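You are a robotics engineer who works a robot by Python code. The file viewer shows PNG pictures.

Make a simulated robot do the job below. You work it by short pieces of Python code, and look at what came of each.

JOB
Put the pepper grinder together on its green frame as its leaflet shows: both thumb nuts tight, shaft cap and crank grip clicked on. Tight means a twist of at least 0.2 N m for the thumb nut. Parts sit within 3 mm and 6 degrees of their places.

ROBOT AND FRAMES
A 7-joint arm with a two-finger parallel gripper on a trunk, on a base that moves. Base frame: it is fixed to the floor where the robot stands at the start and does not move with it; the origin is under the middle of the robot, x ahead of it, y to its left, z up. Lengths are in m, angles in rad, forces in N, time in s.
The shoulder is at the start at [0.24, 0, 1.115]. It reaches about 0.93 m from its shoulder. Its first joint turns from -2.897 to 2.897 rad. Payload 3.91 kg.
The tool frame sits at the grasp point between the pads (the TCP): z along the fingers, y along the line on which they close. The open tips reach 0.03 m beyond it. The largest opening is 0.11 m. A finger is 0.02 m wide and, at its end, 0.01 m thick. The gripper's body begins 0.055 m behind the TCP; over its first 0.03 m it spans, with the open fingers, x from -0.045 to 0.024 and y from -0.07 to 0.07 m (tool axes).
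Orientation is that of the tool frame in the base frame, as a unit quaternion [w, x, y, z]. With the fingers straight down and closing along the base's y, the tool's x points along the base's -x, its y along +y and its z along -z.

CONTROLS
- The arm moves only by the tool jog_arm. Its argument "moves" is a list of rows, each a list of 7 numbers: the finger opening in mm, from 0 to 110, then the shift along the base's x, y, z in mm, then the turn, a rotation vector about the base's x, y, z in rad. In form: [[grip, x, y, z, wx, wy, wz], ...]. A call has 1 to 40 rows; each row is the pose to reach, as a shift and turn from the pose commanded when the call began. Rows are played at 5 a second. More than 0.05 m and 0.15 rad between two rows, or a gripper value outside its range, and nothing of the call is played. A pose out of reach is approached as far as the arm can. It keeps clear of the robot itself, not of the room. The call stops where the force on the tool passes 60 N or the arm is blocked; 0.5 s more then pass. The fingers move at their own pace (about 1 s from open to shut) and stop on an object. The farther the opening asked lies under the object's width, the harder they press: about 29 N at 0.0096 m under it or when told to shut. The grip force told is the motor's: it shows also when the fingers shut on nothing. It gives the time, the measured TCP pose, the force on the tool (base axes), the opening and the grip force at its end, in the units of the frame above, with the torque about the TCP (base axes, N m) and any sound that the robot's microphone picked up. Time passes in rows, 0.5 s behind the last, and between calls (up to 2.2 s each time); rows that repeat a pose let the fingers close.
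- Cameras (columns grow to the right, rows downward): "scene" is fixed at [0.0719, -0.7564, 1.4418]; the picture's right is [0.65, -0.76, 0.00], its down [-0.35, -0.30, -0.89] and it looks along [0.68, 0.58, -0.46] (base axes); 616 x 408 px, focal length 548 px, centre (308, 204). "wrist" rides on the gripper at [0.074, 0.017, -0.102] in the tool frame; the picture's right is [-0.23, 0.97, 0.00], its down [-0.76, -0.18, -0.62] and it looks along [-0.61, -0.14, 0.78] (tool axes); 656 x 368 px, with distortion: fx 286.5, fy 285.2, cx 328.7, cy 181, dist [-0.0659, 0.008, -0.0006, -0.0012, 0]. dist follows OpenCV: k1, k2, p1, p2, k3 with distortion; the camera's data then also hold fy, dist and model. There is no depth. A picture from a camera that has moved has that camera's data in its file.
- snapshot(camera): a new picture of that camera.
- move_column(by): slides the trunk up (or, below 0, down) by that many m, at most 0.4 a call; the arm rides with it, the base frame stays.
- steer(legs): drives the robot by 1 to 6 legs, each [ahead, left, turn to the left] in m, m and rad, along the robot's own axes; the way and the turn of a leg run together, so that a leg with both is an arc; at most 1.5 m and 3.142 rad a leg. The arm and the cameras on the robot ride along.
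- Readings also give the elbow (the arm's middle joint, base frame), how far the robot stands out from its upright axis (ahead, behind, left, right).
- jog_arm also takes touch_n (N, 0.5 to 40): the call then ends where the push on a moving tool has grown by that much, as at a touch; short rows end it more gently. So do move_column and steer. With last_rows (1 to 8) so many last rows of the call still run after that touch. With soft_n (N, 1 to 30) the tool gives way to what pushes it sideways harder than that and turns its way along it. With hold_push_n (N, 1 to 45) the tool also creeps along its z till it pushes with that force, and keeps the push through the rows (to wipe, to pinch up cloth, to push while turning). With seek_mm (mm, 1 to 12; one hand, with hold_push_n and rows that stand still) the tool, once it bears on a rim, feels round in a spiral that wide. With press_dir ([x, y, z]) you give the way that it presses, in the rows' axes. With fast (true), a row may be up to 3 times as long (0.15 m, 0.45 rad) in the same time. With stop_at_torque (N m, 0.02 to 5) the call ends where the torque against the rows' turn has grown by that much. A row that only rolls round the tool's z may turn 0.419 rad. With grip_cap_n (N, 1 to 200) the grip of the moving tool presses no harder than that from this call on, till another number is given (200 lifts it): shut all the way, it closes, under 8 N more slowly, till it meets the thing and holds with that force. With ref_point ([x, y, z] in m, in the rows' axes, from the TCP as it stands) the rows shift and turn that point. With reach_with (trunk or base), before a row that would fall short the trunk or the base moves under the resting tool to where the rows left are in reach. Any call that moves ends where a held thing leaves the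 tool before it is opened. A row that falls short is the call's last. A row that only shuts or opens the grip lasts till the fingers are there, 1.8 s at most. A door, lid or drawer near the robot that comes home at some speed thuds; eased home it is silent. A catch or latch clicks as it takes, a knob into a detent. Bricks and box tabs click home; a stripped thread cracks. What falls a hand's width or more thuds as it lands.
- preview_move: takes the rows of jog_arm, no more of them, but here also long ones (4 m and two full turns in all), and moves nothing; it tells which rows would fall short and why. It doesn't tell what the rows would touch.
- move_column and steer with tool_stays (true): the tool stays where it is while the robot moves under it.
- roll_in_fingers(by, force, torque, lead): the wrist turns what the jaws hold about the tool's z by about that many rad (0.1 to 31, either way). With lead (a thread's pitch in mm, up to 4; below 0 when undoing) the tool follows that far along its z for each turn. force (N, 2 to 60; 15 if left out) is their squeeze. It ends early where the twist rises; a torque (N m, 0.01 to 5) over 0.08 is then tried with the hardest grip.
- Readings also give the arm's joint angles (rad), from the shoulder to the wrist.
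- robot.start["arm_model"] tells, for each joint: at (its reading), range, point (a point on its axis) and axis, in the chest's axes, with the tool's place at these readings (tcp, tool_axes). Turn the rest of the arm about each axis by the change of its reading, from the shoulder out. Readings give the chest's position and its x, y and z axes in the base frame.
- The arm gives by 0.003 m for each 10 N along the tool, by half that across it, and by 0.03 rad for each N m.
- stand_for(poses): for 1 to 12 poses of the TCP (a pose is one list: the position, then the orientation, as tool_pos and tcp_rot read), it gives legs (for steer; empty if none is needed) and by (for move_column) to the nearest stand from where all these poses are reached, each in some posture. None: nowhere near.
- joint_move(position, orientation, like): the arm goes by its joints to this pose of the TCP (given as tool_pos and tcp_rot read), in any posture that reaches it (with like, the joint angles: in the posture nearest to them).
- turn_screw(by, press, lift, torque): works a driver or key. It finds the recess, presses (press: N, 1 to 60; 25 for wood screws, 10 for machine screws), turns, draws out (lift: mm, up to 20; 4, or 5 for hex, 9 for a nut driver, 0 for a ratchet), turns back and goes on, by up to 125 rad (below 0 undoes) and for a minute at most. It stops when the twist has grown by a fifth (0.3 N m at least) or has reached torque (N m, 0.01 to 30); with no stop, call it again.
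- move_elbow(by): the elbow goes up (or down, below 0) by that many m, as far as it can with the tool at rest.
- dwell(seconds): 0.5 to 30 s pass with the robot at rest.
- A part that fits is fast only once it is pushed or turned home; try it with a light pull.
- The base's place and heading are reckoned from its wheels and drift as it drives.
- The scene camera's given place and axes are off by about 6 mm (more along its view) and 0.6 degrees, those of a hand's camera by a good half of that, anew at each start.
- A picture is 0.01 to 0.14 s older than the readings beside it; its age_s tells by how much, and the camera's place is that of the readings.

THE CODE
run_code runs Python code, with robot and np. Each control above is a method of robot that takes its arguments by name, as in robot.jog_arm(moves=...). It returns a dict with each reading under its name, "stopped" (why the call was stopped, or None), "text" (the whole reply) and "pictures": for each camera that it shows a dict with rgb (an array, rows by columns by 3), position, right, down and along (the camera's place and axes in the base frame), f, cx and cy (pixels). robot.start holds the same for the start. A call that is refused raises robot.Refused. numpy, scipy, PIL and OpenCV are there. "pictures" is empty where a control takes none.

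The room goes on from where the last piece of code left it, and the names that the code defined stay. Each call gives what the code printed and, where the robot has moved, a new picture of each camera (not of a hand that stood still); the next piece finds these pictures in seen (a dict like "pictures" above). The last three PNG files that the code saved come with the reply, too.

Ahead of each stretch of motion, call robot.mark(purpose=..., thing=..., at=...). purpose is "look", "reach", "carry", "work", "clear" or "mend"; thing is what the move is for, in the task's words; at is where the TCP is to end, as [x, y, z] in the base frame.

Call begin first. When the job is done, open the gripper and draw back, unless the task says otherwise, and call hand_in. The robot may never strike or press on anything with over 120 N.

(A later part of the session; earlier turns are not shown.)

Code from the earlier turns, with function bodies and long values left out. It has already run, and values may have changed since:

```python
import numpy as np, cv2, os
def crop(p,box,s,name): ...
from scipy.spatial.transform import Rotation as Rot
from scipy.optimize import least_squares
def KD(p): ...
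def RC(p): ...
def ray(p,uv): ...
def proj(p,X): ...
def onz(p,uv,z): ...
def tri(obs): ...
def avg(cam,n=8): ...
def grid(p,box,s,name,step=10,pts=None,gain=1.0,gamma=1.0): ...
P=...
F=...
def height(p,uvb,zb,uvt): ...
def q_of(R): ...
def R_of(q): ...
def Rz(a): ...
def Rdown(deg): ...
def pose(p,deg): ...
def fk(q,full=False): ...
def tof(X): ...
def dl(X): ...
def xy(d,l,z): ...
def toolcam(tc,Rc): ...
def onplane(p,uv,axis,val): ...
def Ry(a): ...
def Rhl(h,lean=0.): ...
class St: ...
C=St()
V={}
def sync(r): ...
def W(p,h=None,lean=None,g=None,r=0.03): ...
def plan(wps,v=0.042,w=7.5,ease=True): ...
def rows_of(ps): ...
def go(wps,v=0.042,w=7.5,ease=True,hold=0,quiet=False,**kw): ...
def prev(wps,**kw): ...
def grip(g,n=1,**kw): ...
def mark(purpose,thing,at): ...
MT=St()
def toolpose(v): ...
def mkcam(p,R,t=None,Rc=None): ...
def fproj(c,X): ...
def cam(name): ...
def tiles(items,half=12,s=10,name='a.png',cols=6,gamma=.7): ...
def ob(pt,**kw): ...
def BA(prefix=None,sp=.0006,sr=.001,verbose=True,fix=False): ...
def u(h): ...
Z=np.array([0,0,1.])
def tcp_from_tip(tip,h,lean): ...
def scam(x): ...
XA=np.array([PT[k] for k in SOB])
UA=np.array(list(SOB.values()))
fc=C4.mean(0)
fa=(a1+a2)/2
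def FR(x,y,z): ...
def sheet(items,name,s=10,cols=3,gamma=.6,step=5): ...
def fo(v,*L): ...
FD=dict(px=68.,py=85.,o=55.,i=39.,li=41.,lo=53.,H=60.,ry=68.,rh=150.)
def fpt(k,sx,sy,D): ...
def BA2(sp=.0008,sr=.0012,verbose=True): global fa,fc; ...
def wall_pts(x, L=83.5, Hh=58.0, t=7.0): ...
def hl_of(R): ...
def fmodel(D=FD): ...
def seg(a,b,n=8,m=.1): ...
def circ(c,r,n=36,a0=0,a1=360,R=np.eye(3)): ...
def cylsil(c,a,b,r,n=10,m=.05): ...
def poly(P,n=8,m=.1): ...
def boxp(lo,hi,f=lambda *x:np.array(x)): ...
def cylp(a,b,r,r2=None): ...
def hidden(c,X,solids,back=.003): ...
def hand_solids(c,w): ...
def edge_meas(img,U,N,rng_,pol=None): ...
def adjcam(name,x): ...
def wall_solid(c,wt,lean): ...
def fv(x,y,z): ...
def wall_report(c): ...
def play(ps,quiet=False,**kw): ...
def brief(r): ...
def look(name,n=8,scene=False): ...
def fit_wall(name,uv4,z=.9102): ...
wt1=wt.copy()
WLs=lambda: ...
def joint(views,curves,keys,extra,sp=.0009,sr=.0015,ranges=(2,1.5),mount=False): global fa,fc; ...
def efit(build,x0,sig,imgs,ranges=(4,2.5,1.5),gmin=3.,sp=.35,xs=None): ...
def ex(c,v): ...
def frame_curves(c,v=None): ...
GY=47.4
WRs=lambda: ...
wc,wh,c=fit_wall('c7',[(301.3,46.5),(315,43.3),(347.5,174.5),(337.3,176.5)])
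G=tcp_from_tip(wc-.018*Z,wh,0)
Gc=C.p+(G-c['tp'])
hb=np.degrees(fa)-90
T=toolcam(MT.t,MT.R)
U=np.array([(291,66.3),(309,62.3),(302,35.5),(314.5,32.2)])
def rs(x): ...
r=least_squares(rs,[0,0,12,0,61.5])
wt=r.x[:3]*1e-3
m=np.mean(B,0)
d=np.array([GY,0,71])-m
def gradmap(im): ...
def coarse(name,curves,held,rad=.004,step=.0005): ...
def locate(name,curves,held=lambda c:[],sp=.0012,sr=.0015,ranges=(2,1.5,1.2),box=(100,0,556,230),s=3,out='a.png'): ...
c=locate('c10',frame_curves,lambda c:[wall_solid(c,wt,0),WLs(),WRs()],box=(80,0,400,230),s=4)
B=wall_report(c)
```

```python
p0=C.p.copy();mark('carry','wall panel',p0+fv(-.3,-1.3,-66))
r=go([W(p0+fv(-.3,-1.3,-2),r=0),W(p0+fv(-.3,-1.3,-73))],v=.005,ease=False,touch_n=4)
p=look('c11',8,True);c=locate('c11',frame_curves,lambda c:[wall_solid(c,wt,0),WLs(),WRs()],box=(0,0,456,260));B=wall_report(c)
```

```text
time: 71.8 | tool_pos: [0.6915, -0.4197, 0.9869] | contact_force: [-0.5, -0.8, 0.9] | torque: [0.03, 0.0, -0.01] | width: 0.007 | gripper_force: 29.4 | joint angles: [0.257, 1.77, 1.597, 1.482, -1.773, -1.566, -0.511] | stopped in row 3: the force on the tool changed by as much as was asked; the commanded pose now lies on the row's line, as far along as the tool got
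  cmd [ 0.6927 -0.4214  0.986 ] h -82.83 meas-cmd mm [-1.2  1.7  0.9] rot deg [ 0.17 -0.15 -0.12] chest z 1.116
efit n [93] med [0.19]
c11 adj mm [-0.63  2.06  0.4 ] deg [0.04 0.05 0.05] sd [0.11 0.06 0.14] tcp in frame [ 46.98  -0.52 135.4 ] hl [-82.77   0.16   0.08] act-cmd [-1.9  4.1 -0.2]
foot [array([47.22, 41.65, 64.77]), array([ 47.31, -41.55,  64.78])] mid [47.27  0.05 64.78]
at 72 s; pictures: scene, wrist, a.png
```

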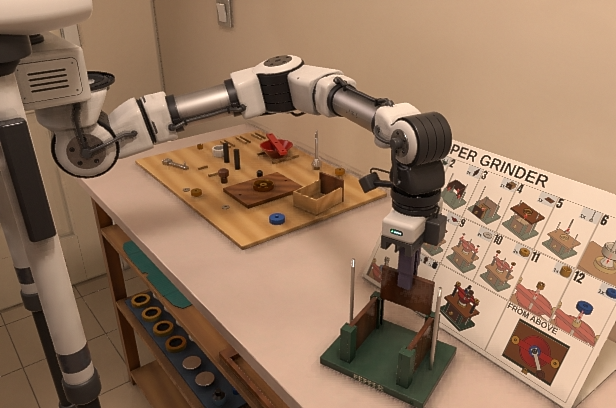

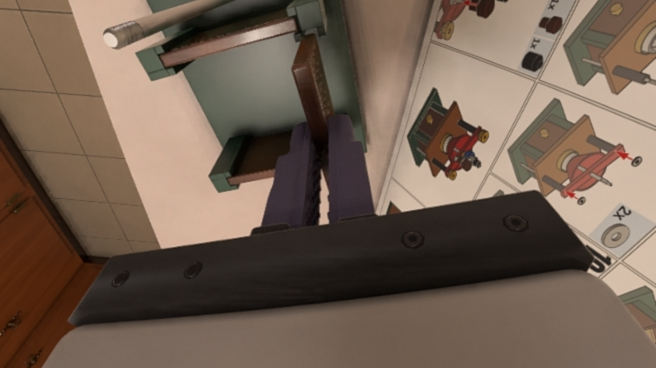

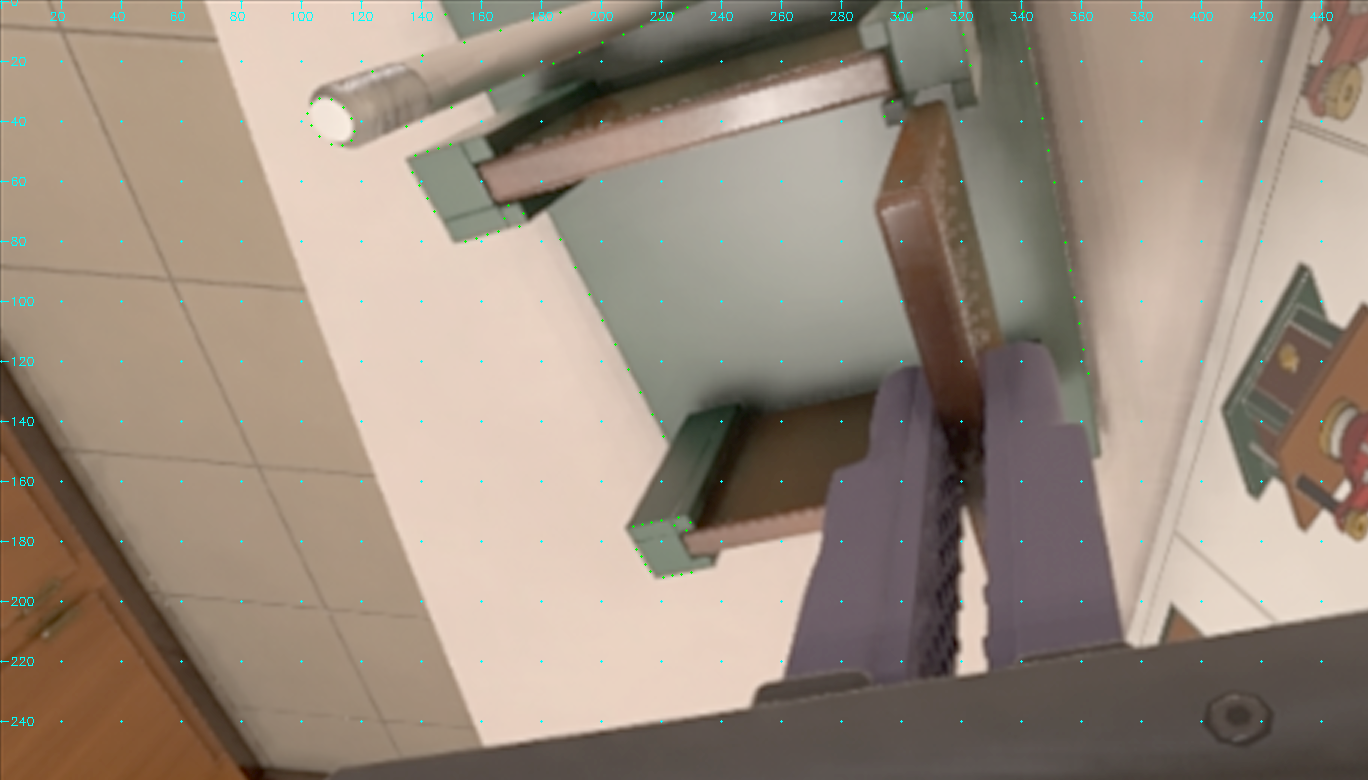

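```python
c=cam('c11');H=FD['H']
pp=fproj(c,np.array([FR(x,y,H) for x in(42.9,51.9) for y in(38.45,42.9)]))
sheet([('c11',(280,0,340,60),pp),('c10',(280,0,340,60))],'a.png',cols=2,s=13)
pp=fproj(c,np.array([FR(x,y,H) for x in(42.9,51.9) for y in(38.45,42.9)]))
print([tof(onz(c,uv,fc[2]+H*1e-3)).round(1) for uv in [(302,35.5),(314.5,32.2)]])
sheet([('c11_s',(365,255,445,325)),('c10_s',(365,255,445,325))],'b.png',cols=2,s=10)
c6=cam('c6');print([tof(onz(c6,uv,fc[2]+.061)).round(1) for uv in [(312.3,19.8),(320.8,17.8),(332.5,119.5),(341.3,117.7)]])
sheet([('c6',(295,0,335,40)),('c6',(320,100,360,140)),('c9',(180,15,230,55)),('c9',(285,0,335,40))],'c.png',cols=2,s=14)
```

```text
[array([43.2, 41.1, 61.6]), array([50.5, 41.2, 61.6])]
[array([ 43.1, -44.3,  61. ]), array([ 43. , -51.6,  61. ]), array([-42.8, -43. ,  61. ]), array([-42.8, -51.4,  61. ])]
at 72 s; pictures: a.png, b.png, c.png
```

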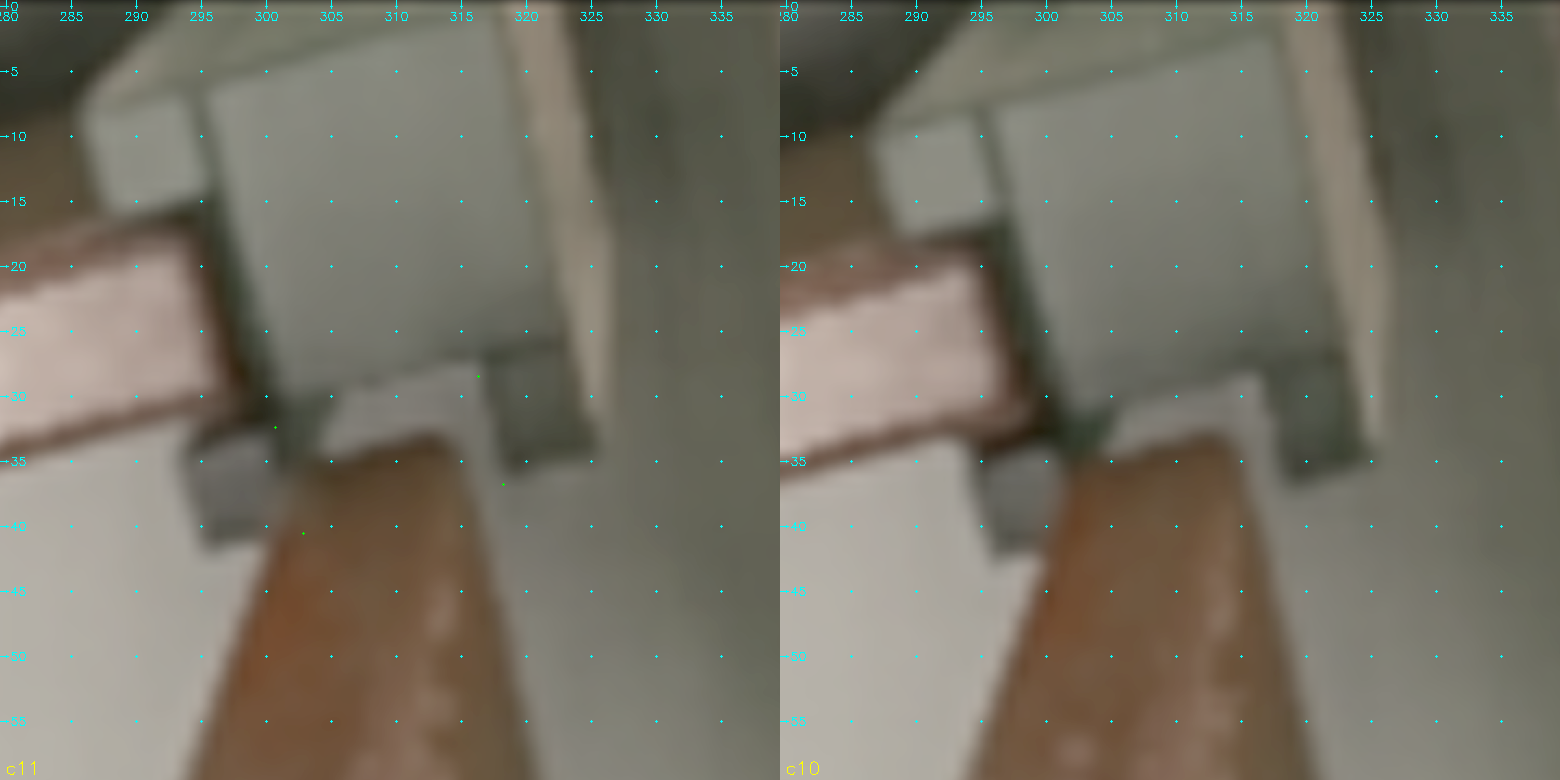

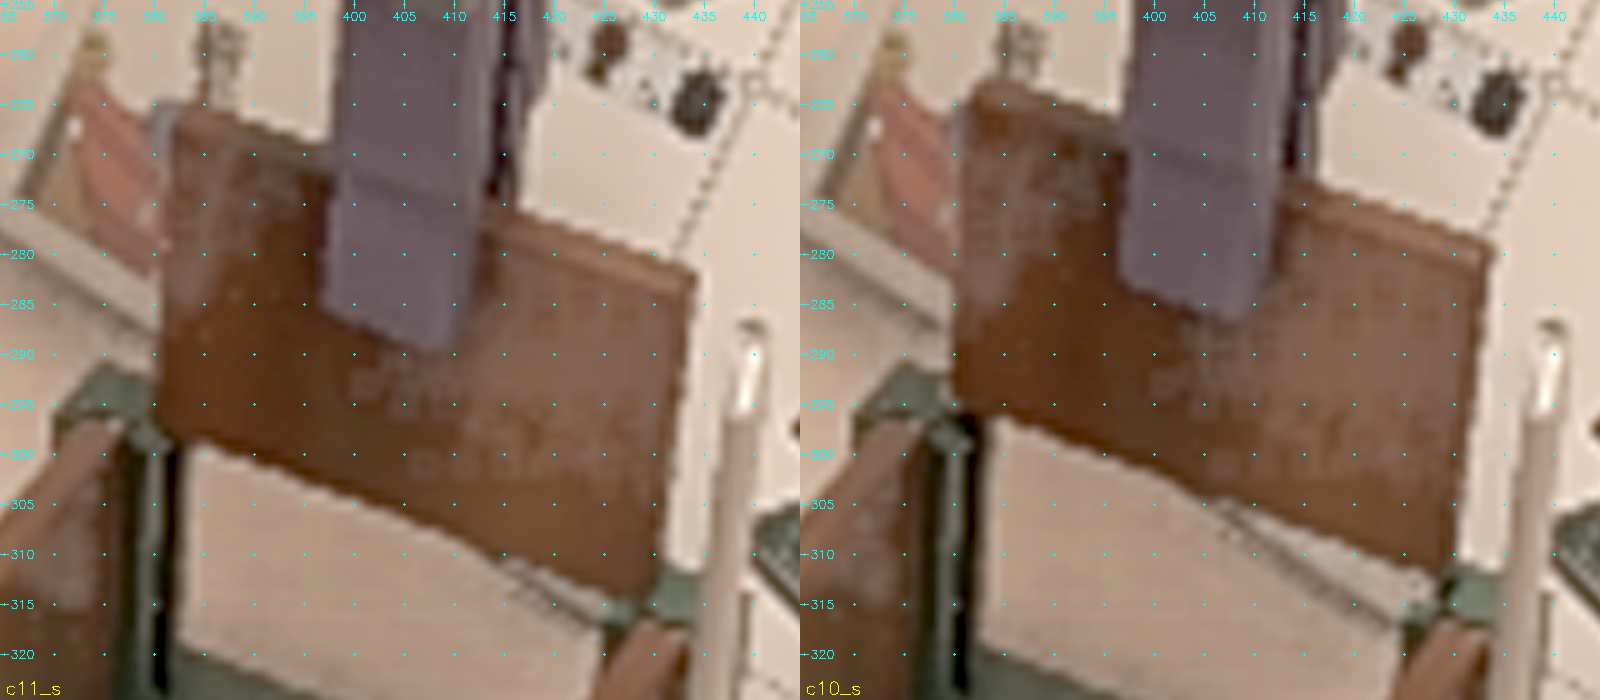

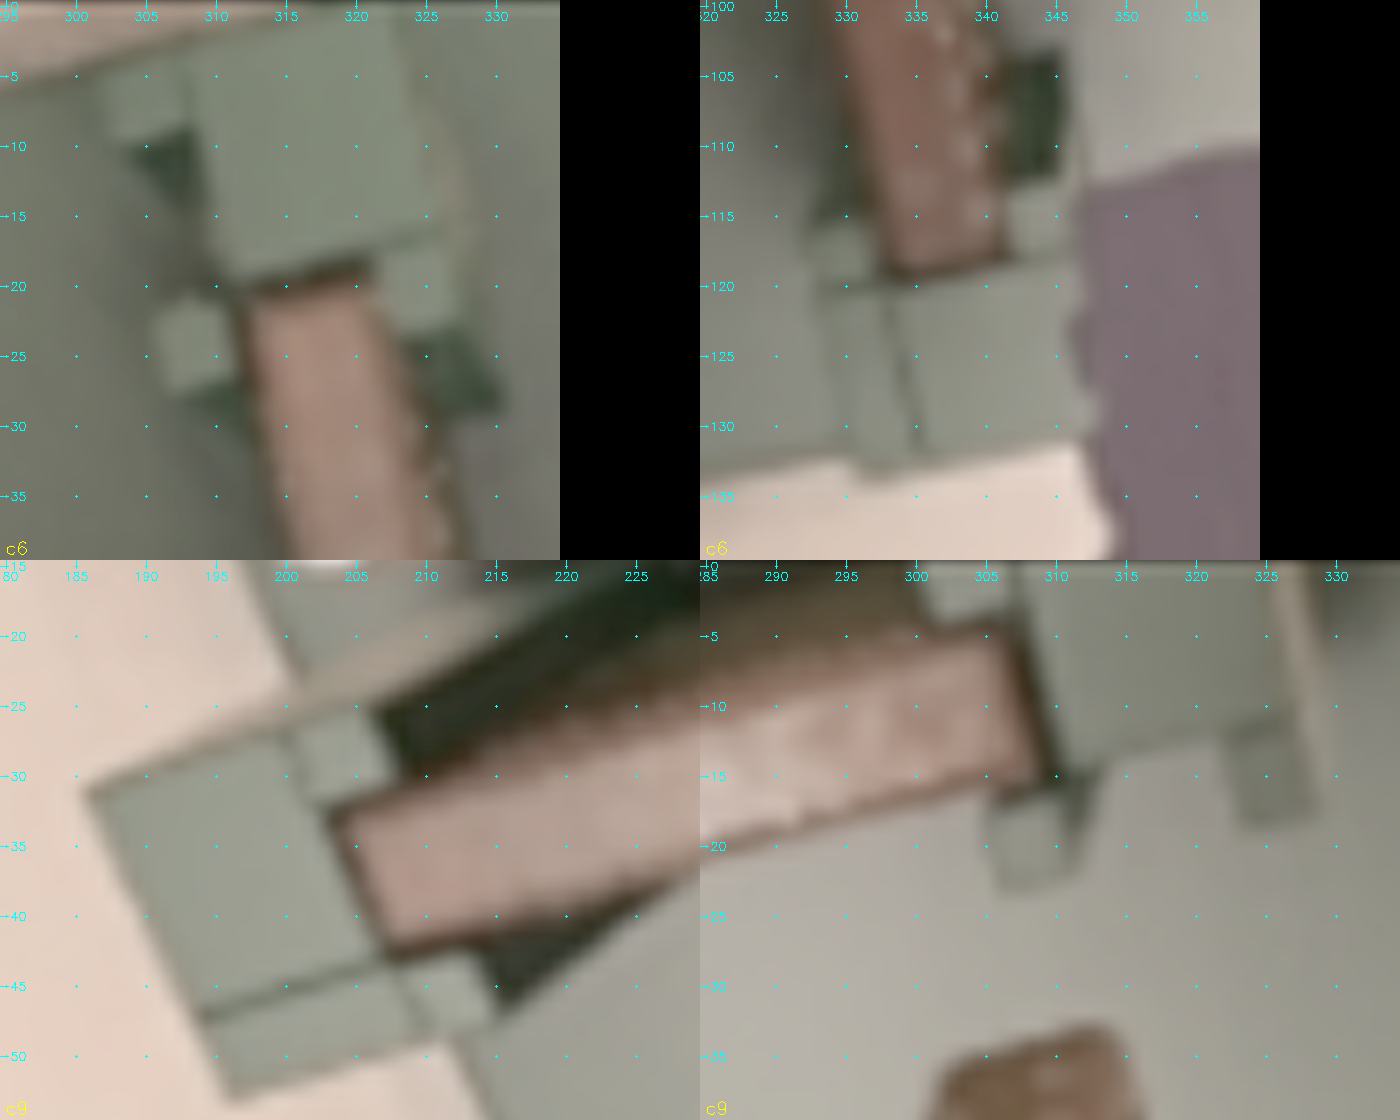

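```python
p0=C.p.copy();mark('carry','wall panel',p0+fv(.4,1.9,-61))
ps=plan([W(p0+fv(.4,2.0,1.2),r=0)],v=.005,ease=False);ps=ps*2
ps+=[(p0+fv(.4,2.0,-z),C.R,0,C.h,C.lean) for z in list(np.arange(2,68,5))]
r=play(ps,touch_n=4)
p=look('c12',8,True);c=locate('c12',frame_curves,lambda c:[wall_solid(c,wt,0),WLs(),WRs()],box=(0,0,456,260));B=wall_report(c)
```

```text
time: 74.8 | tool_pos: [0.6902, -0.4184, 0.9478] | contact_force: [-1.9, -1.6, -0.9] | torque: [-0.1, 0.03, 0.0] | width: 0.007 | gripper_force: 28.9 | joint angles: [0.246, 1.716, 1.639, 1.511, -1.719, -1.513, -0.525] | stopped in row 12: the force on the tool changed by as much as was asked; the commanded pose now lies on the row's line, as far along as the tool got
  cmd [ 0.6928 -0.4194  0.9469] h -82.83 meas-cmd mm [-2.6  1.   0.9] rot deg [ 0.   0.  -0.2] chest z 1.1182
efit n [89] med [0.18]
c12 adj mm [-0.07  1.85 -0.92] deg [ 0.09 -0.05  0.08] sd [0.08 0.05 0.15] tcp in frame [48.02  1.56 95.69] hl [-82.77  -0.01   0.07] act-cmd [-1.2  4.3 -0.8]
foot [array([48.27, 43.53, 24.93]), array([ 48.34, -39.67,  25.19])] mid [48.3   1.93 25.06]
at 75 s; pictures: scene, wrist, a.png
```

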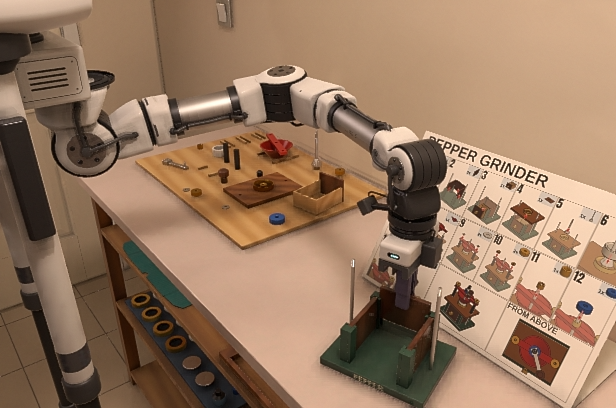

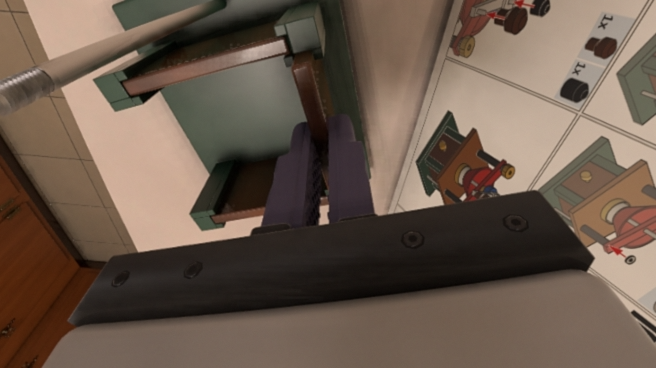

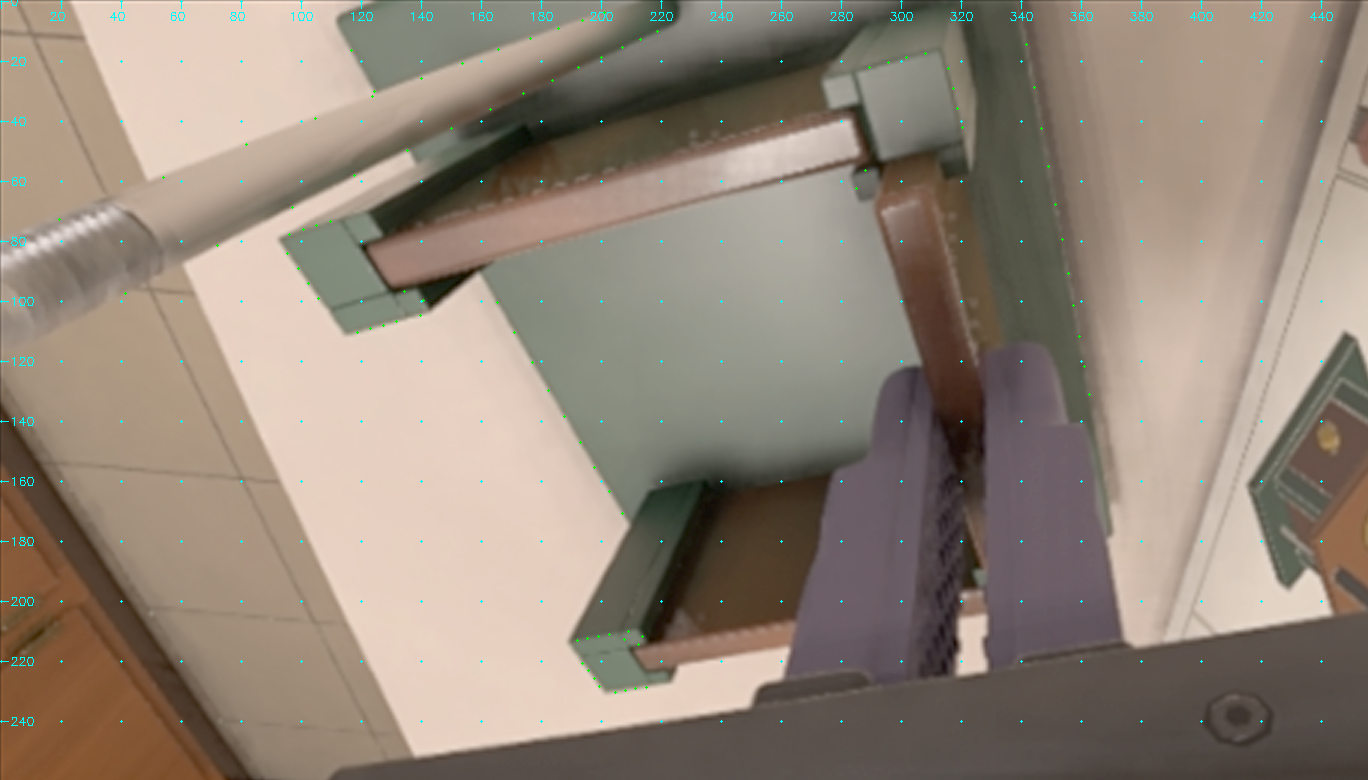

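```python
p0=C.p.copy()
r=go([W(p0+fv(-.6,-.6,-2),r=0),W(p0+fv(-.6,-.6,-28))],v=.005,ease=False,touch_n=5)
p=look('c13',8,True);c=locate('c13',frame_curves,lambda c:[wall_solid(c,wt,0),WLs(),WRs()],box=(0,0,456,260));B=wall_report(c)
```

```text
time: 76.7 | tool_pos: [0.691, -0.4186, 0.9273] | contact_force: [0.0, -0.1, -0.3] | torque: [0.04, -0.01, 0.02] | width: 0.007 | gripper_force: 28.7 | joint angles: [0.248, 1.681, 1.653, 1.515, -1.682, -1.494, -0.529] | stopped in row 6: the force on the tool changed by as much as was asked; the commanded pose now lies on the row's line, as far along as the tool got
  cmd [ 0.6923 -0.4201  0.9264] h -82.83 meas-cmd mm [-1.3  1.5  0.9] rot deg [-0.25  0.07 -0.12] chest z 1.1181
efit n [77] med [0.19]
c13 adj mm [ 0.07  1.55 -0.39] deg [0.05 0.01 0.05] sd [0.06 0.05 0.13] tcp in frame [48.64  0.86 76.09] hl [-82.84  -0.17  -0.01] act-cmd [-0.   4.4  0.1]
foot [array([48.84, 42.63,  5.22]), array([ 48.82, -40.57,   5.71])] mid [48.83  1.03  5.47]
at 77 s; pictures: scene, wrist, a.png
```

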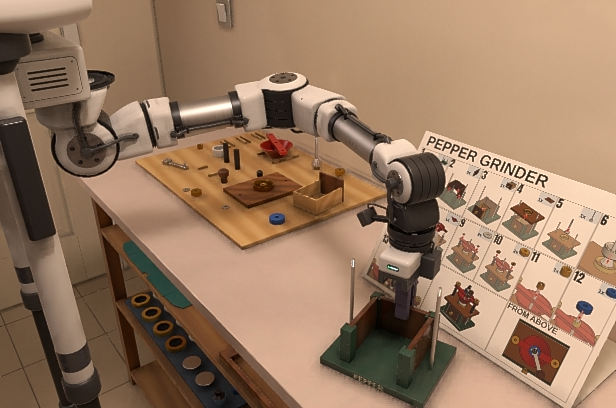

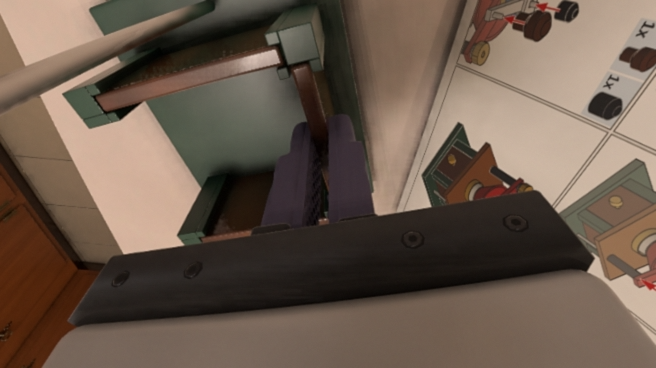

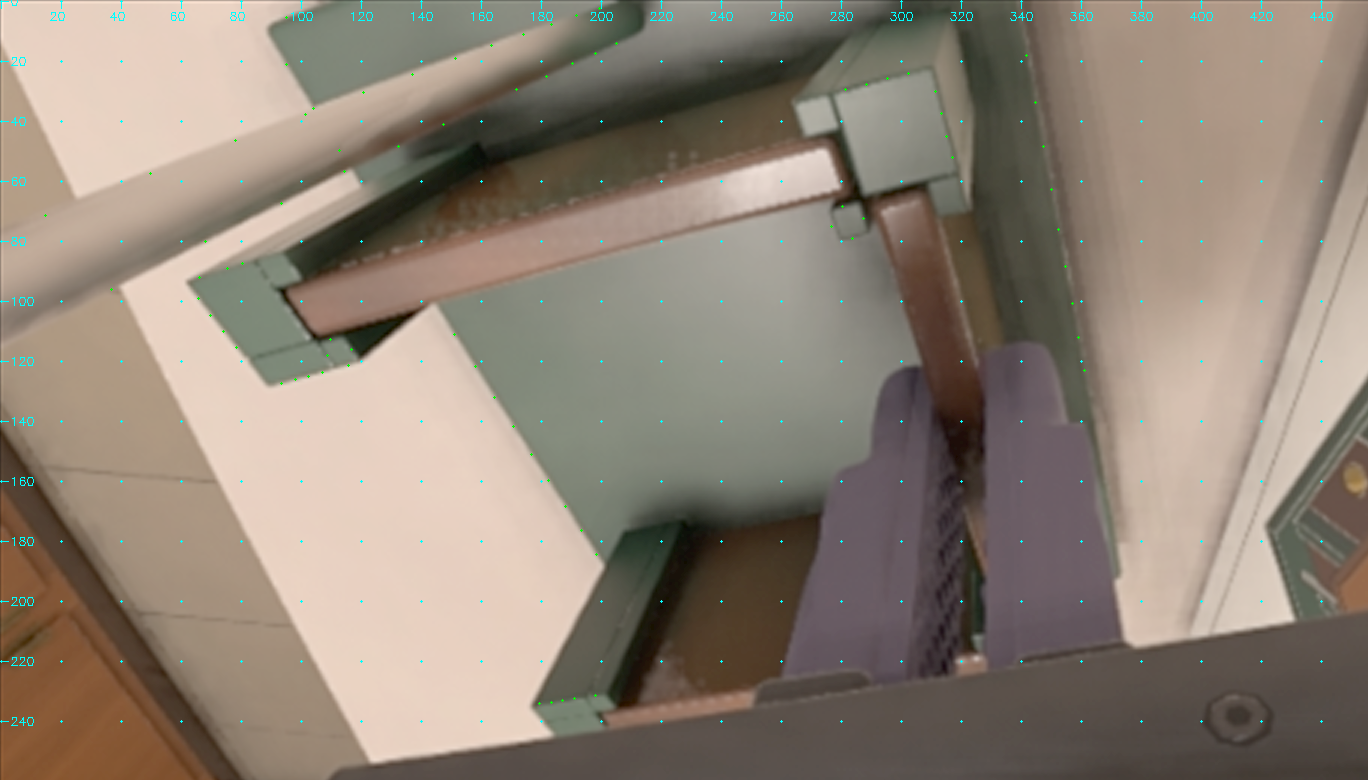

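```python
p0=C.p.copy();mark('clear','wall panel',p0+fv(0,0,140))
grip(15,1,quiet=True)
go([W(p0+fv(0,0,30),r=.01),W(p0+fv(-5,0,150),g=24)],v=.035,quiet=True)
p=look('c14',8,True)
WBs=lambda:boxp((43,-43,0),(53,43,61),FR)
c=locate('c14',frame_curves,lambda c:[WLs(),WRs(),WBs()],out=None)
wt3=wt.copy();wt2=np.array([22.9,0,19.0])*1e-3
def ex(c,v):
    i=int(v[1:]);S=[]
    if v[0]=='b' and i<=5:return [wall_solid(c,wt1+[0,0,.003],15.3),wall_solid(c,wt1,15.3)]
    S=[WLs()]
    if v[0]=='c' and i<=5:return S+[wall_solid(c,wt2+[0,0,.003],15.3),wall_solid(c,wt2,15.3)]
    if v[0]=='c':S.append(WRs())
    if v[0]=='c' and 9<=i<=13:S+=[wall_solid(c,wt3+[0,0,.003],0),wall_solid(c,wt3,0)]
    if v=='c14':S.append(WBs())
    return S
FV=['b1','b2','b3','b4','b5','b6','c3','c4','c5','c6','c9','c10','c11','c12','c13','c14']
oo=joint(FV,frame_curves,['px','py','o','i','H','ry','rh','rr'],ex)
for v in FV:
    c=cam(v);print(v,'act-cmd',((c['tp']-V[v]['cp'])*1e3).round(1),'act-meas',((c['tp']-V[v]['mp'])*1e3).round(1),'rot act-cmd',np.degrees(Rot.from_matrix(c['tR']@V[v]['cR'].T).as_rotvec()).round(2))
grid(V['c14_s'],(310,250,470,408),6,'a.png',step=20,gamma=.7)
```

```text
efit n [90] med [0.13]
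c14 adj mm [-0.56  1.79  0.63] deg [ 0.07 -0.07  0.05] sd [0.18 0.15 0.25] tcp in frame [ 44.26   0.18 226.89] hl [-82.91  -0.15   0.06] act-cmd [0.7 3.7 0.9]
efit n [24, 128, 109, 122, 97, 148, 165, 131, 101, 152, 87, 95, 92, 89, 76, 90] med [0.09, 0.19, 0.14, 0.13, 0.11, 0.13, 0.16, 0.16, 0.1, 0.16, 0.14, 0.18, 0.19, 0.15, 0.14, 0.12]
b1 [ 0.57  0.24 -0.  ] [-0.   -0.04 -0.  ]
b2 [-0.12 -0.4  -0.65] [-0.    0.03 -0.  ]
b3 [ 1.45 -0.25 -0.18] [-0.05 -0.1  -0.1 ]
b4 [-0.45 -0.02  0.14] [-0.    0.04 -0.05]
b5 [ 0.2  -1.01  0.04] [-0.04 -0.09 -0.06]
b6 [-0.36 -0.36  0.27] [ 0.01  0.04 -0.06]
c3 [-0.54 -1.68 -0.37] [ 0.05 -0.05  0.04]
c4 [ 0.55 -1.94  0.21] [ 0.07 -0.01 -0.04]
c5 [-0.52 -0.5   0.34] [-0.02 -0.09 -0.06]
c6 [ 0.13 -0.49  0.02] [ 0.06 -0.03 -0.01]
c9 [0.62 0.47 0.45] [ 0.03 -0.05  0.02]
c10 [ 0.1   1.82 -0.6 ] [ 0.06 -0.09  0.06]
c11 [-0.87  1.21  0.59] [ 0.05 -0.03  0.05]
c12 [-0.15  1.08 -0.57] [ 0.08 -0.06  0.09]
c13 [-0.02  0.75  0.02] [0.07 0.01 0.06]
c14 [-0.6   1.07  0.23] [ 0.03 -0.06  0.03]
[ 0.6443 -0.4231  0.8517] 7.122430380029166 [0.24 0.24 0.68] {'px': 67.99, 'py': 85.13, 'o': 56.0, 'i': 38.21, 'H': 61.42, 'ry': 68.39, 'rh': 149.29, 'rr': 2.92} [ 0.0717  0.0186 -0.1015] 
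b1 act-cmd [0.9 3.  1.9] act-meas [ 1.5  0.6 -0.3] rot act-cmd [ 0.24 -0.15 -0.14]
b2 act-cmd [-0.7  3.8  0.6] act-meas [-1.2  0.2 -0.4] rot act-cmd [ 0.16 -0.08  0.03]
b3 act-cmd [-0.6  3.2 -0.7] act-meas [-0.4  1.  -0.4] rot act-cmd [ 0.03 -0.05  0.01]
b4 act-cmd [-1.3  2.8 -0.3] act-meas [-0.4  0.5  0.1] rot act-cmd [-0.15 -0.05 -0.27]
b5 act-cmd [-0.5  0.6 -0.4] act-meas [-0.5  0.6 -0.4] rot act-cmd [-0.01 -0.02 -0.08]
b6 act-cmd [-0.8  2.2  0.4] act-meas [ 0.8  0.3 -1.3] rot act-cmd [ 0.2  -0.16 -0.26]
c3 act-cmd [-1.   0.9 -0.7] act-meas [-0.3 -0.5 -0.9] rot act-cmd [ 0.37 -0.1  -0.07]
c4 act-cmd [-0.4  2.7 -0.3] act-meas [-1.4  0.2 -1.3] rot act-cmd [ 0.33 -0.09 -0.04]
c5 act-cmd [-0.5  2.4  0.2] act-meas [ 0.  -0.1 -0.8] rot act-cmd [-0.04  0.08 -0.07]
c6 act-cmd [0.2 2.6 0.9] act-meas [-0.5 -0.4 -0. ] rot act-cmd [-0.07  0.07 -0.08]
c9 act-cmd [-1.9  2.1  1.8] act-meas [-0.6  1.   0.8] rot act-cmd [ 0.25 -0.09 -0.08]
c10 act-cmd [-1.8  3.5  0.7] act-meas [-0.4  2.1 -0.3] rot act-cmd [ 0.18 -0.11  0.08]
c11 act-cmd [-2.1  3.3 -0. ] act-meas [-1.   1.6 -0.9] rot act-cmd [ 0.17 -0.13  0.05]
c12 act-cmd [-1.3  3.5 -0.5] act-meas [ 1.3  2.5 -1.4] rot act-cmd [-0.02 -0.08  0.06]
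c13 act-cmd [-0.1  3.6  0.5] act-meas [ 1.2  2.1 -0.4] rot act-cmd [-0.15 -0.02 -0.01]
c14 act-cmd [0.6 3.  0.5] act-meas [ 0.1  1.1 -0.5] rot act-cmd [-0.17 -0.07 -0.11]
at 80 s; pictures: scene, wrist, a.png
```

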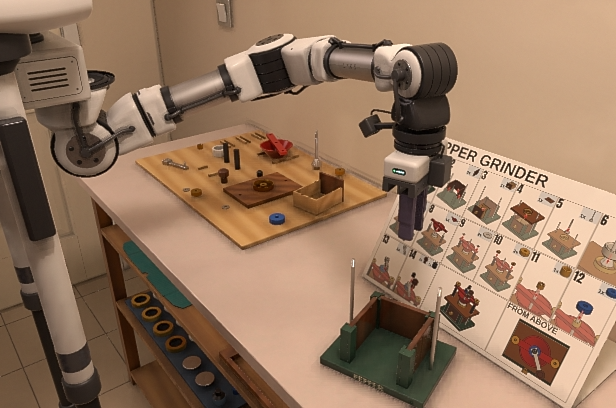

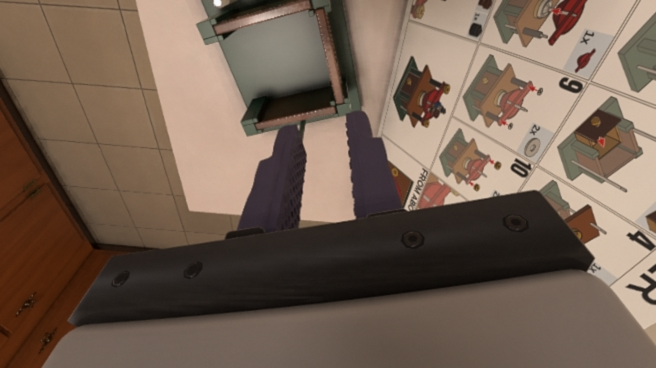

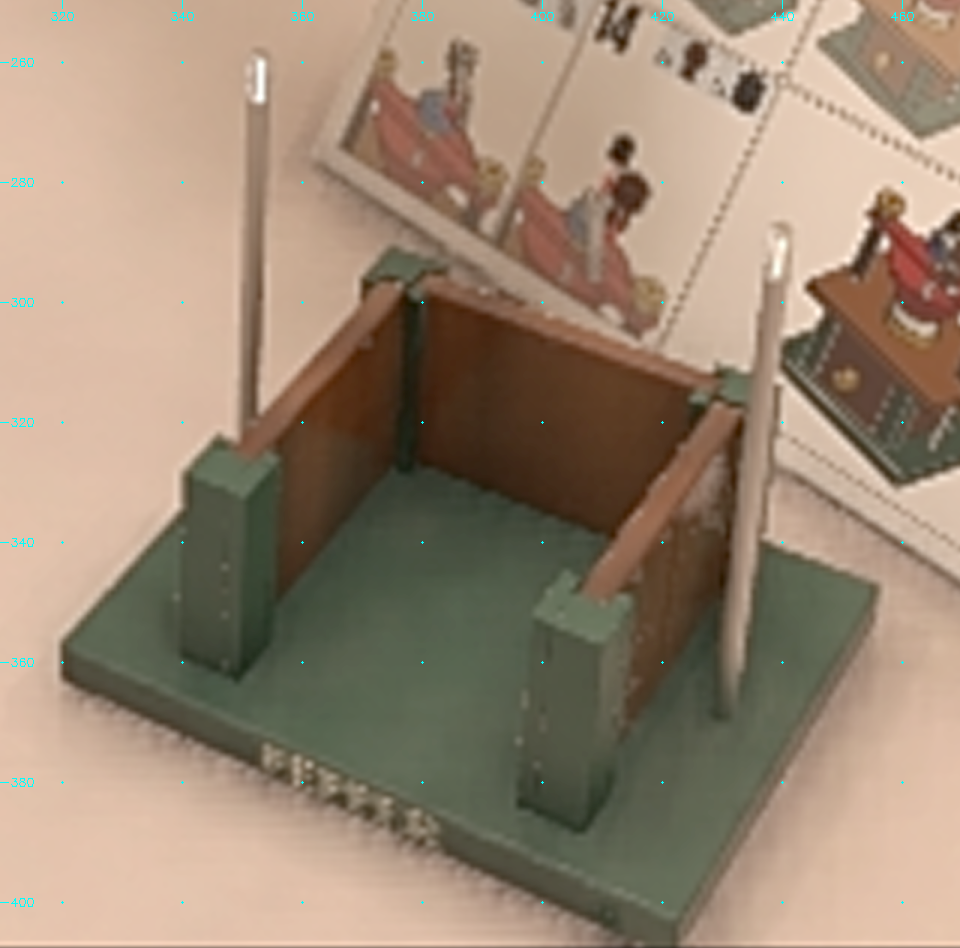

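```python
def build(x):
    c=scam(x);cur,sol=frame_curves(c);return [(c,cur,sol)]
XF=np.array([FR(*fpt('pl',sx,sy,FD)) for sx,sy in((-1,1),(-1,-1),(1,-1),(1,1))]+[FR(0,s*FD['ry'],FD['rh']) for s in(1,-1)]);UF=np.array([F[k] for k in('fl','fr','br','bl')]+[(352.7,258.6),(440,287.6)])
XA2=XA+[.001,-.001,-.002]
r=least_squares(lambda x:np.r_[(fproj(scam(x),XA2)-UA).ravel()/1.,(fproj(scam(x),XF)-UF).ravel()/.3,x[:3]/.012,x[3:]/.015],np.zeros(6),x_scale=1e-3);print(r.x,r.fun.round(1));xS=r.x;SC=scam(xS)
zt=.850
for k in('drA','drB','drC','deckA','deckB','deckC'):print(k,onz(SC,P[k],zt))
print(height(SC,(343,201),zt,(343,179.5)),height(SC,(316,215),zt,(316,199.5)))
print([onz(SC,uv,zt+.059) for uv in[(319.3,171.7),(343,179.3)]])
c=cam('c0');print([onz(c,uv,zt+.059) for uv in[(415,170),(440,205)]])
sheet([('c0',(330,140,470,220))],'a.png',cols=1,s=9,step=10)
sheet([('c0',(195,15,395,160))],'b.png',cols=1,s=7,step=10)
sheet([('c0',(420,0,520,90))],'c.png',cols=1,s=9,step=10,gamma=1.2)
```

```text
[-0.0106 -0.0002  0.0089  0.0069  0.0015 -0.0048] [ 0.9 -1.1  0.3 -1.5  0.7 -0.8  0.2 -1.  -0.1  0.7  0.1  0.9  0.3  0.7  0.4  1.2 -0.6  0.4  0.3  0.5 -1.8  1.3  1.4  0.5  0.  -1.5 -1.5 -1.4  1.6
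  0.5 -0.4  0.4 -0.9 -0.   0.7  0.5  0.1 -0.3]
drA [0.9247 0.0271 0.85  ]
drB [ 0.9246 -0.0443  0.85  ]
drC [ 1.022 -0.049  0.85 ]
deckA [0.8756 0.221  0.85  ]
deckB [0.8487 0.1027 0.85  ]
deckC [1.0143 0.0761 0.85  ]
(np.float64(0.057376649565516295), array([0.5499, 0.0141])) (np.float64(0.04015983133565306), array([0.0076, 0.    ]))
[array([1.0183, 0.0225, 0.909 ]), array([ 1.0193, -0.0494,  0.909 ])]
[array([1.0167, 0.0242, 0.909 ]), array([ 1.0178, -0.0276,  0.909 ])]
at 80 s; pictures: a.png, b.png, c.png
```

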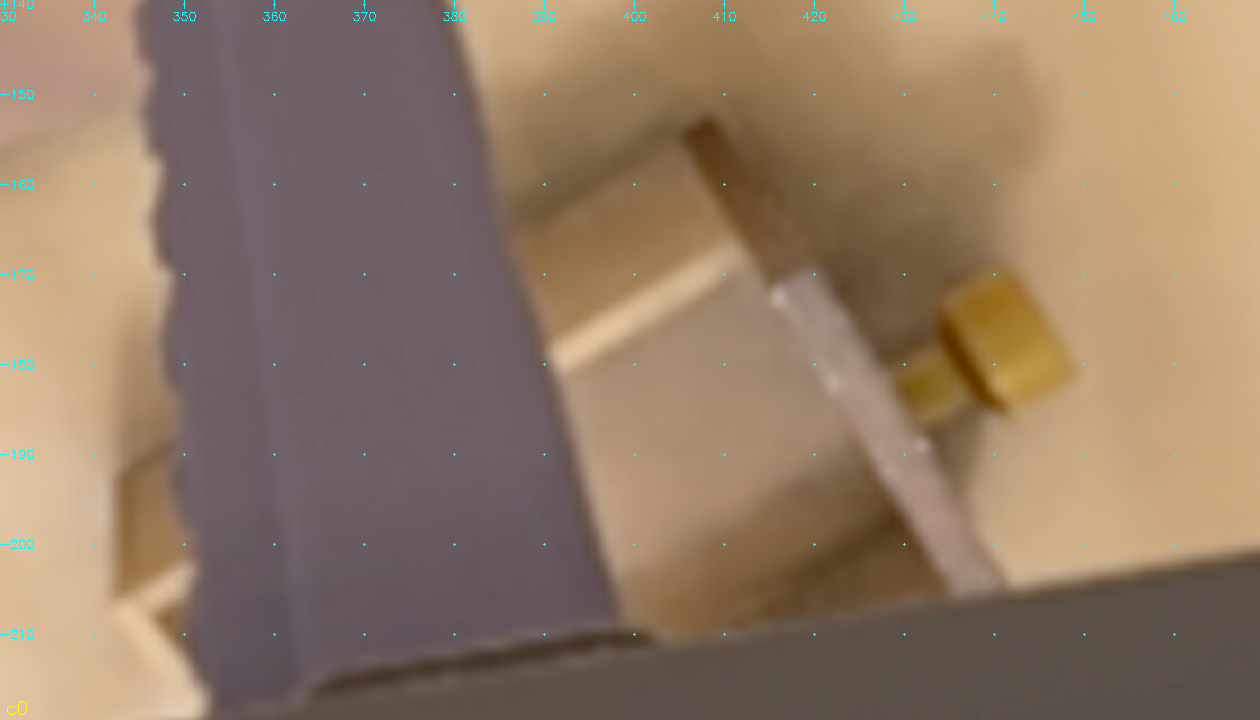

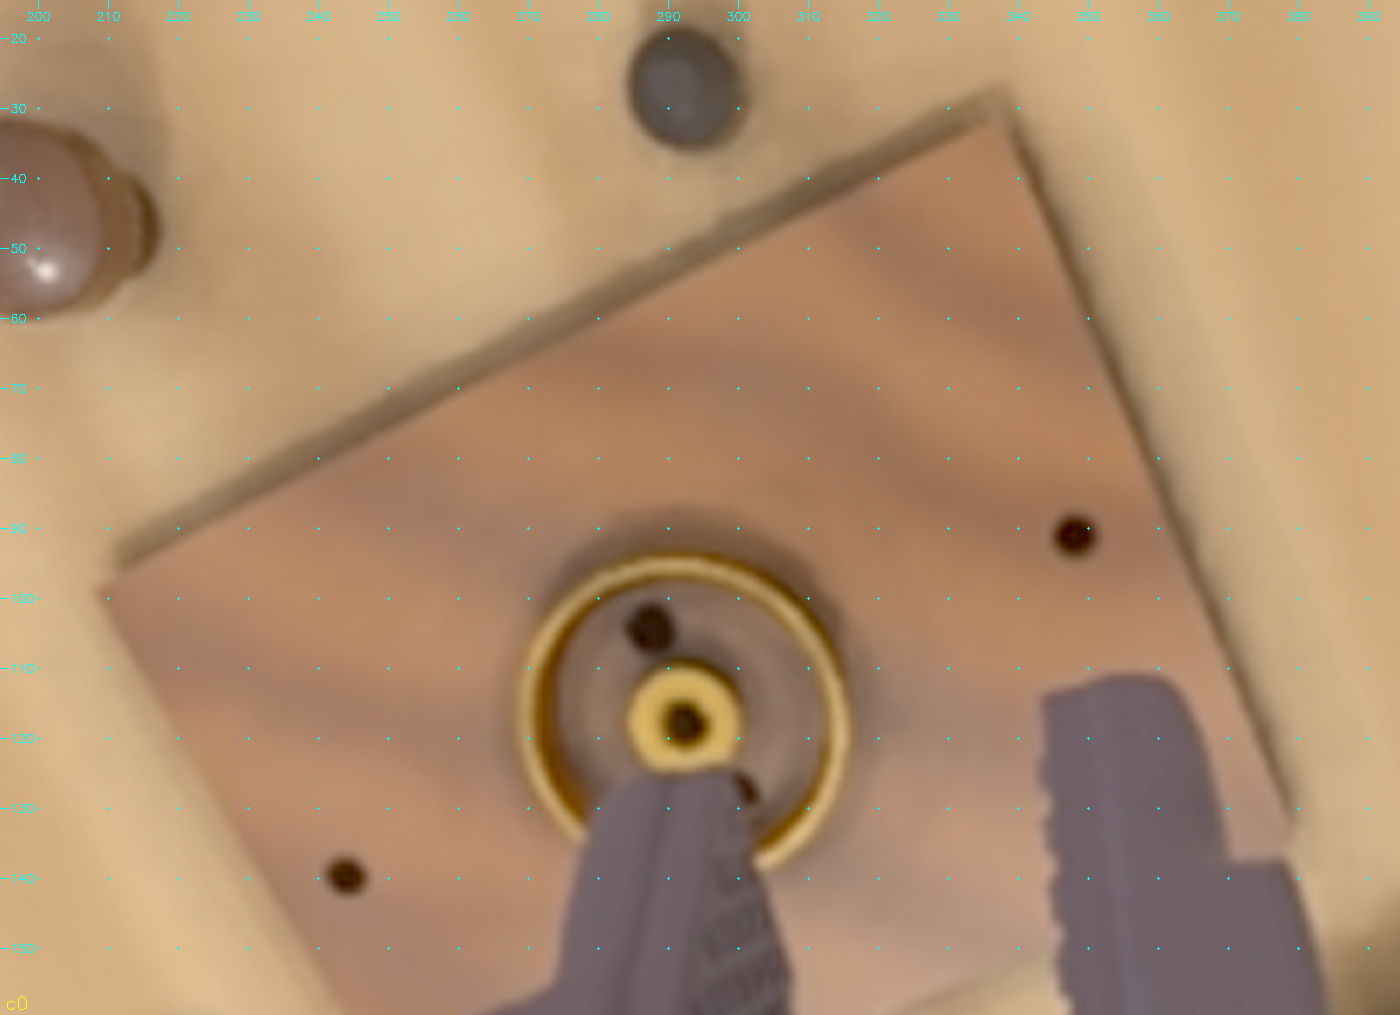

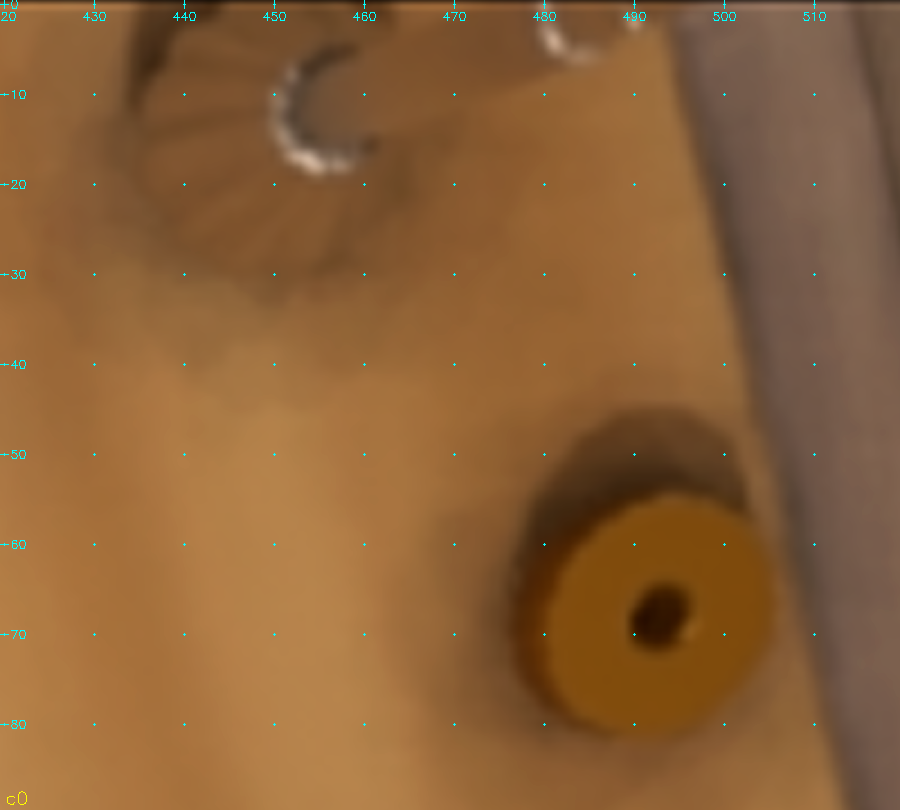

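```python
G=tcp_from_tip((1.019,-0.013,0.908-.016),89.5,0)
mark('reach','drawer',G)
path=[W((0.75,-0.21,1.08),-25,r=.1),W((0.965,-0.005,1.02),55,0,24)]
prev(path+[W(G+.035*Z,89.5),W(G)])
go(path,quiet=True);p=look('d0',8);grid(p,(0,0,656,260),2.4,'a.png',step=0,gamma=.8)
go(W(G+.036*Z+[0,-.003,0],89.5));p=look('d1',8);grid(p,(200,0,520,240),4.6,'b.png',step=10,gamma=.75)
```

```text
26 rows: every row is in reach
time: 86.1 | tool_pos: [1.0189, -0.014, 0.9597] | contact_force: [-0.5, -0.6, -0.2] | torque: [0.01, -0.03, -0.02] | width: 0.0239 | gripper_force: 0.1 | joint angles: [-0.794, 1.813, 1.679, 1.651, -1.808, -1.449, -2.613]
  cmd [ 1.019 -0.016  0.958] h 89.5 meas-cmd mm [-0.1  2.   1.7] rot deg [ 0.    0.16 -0.07] chest z 1.1178
at 86 s; pictures: scene, wrist, a.png, b.png
```

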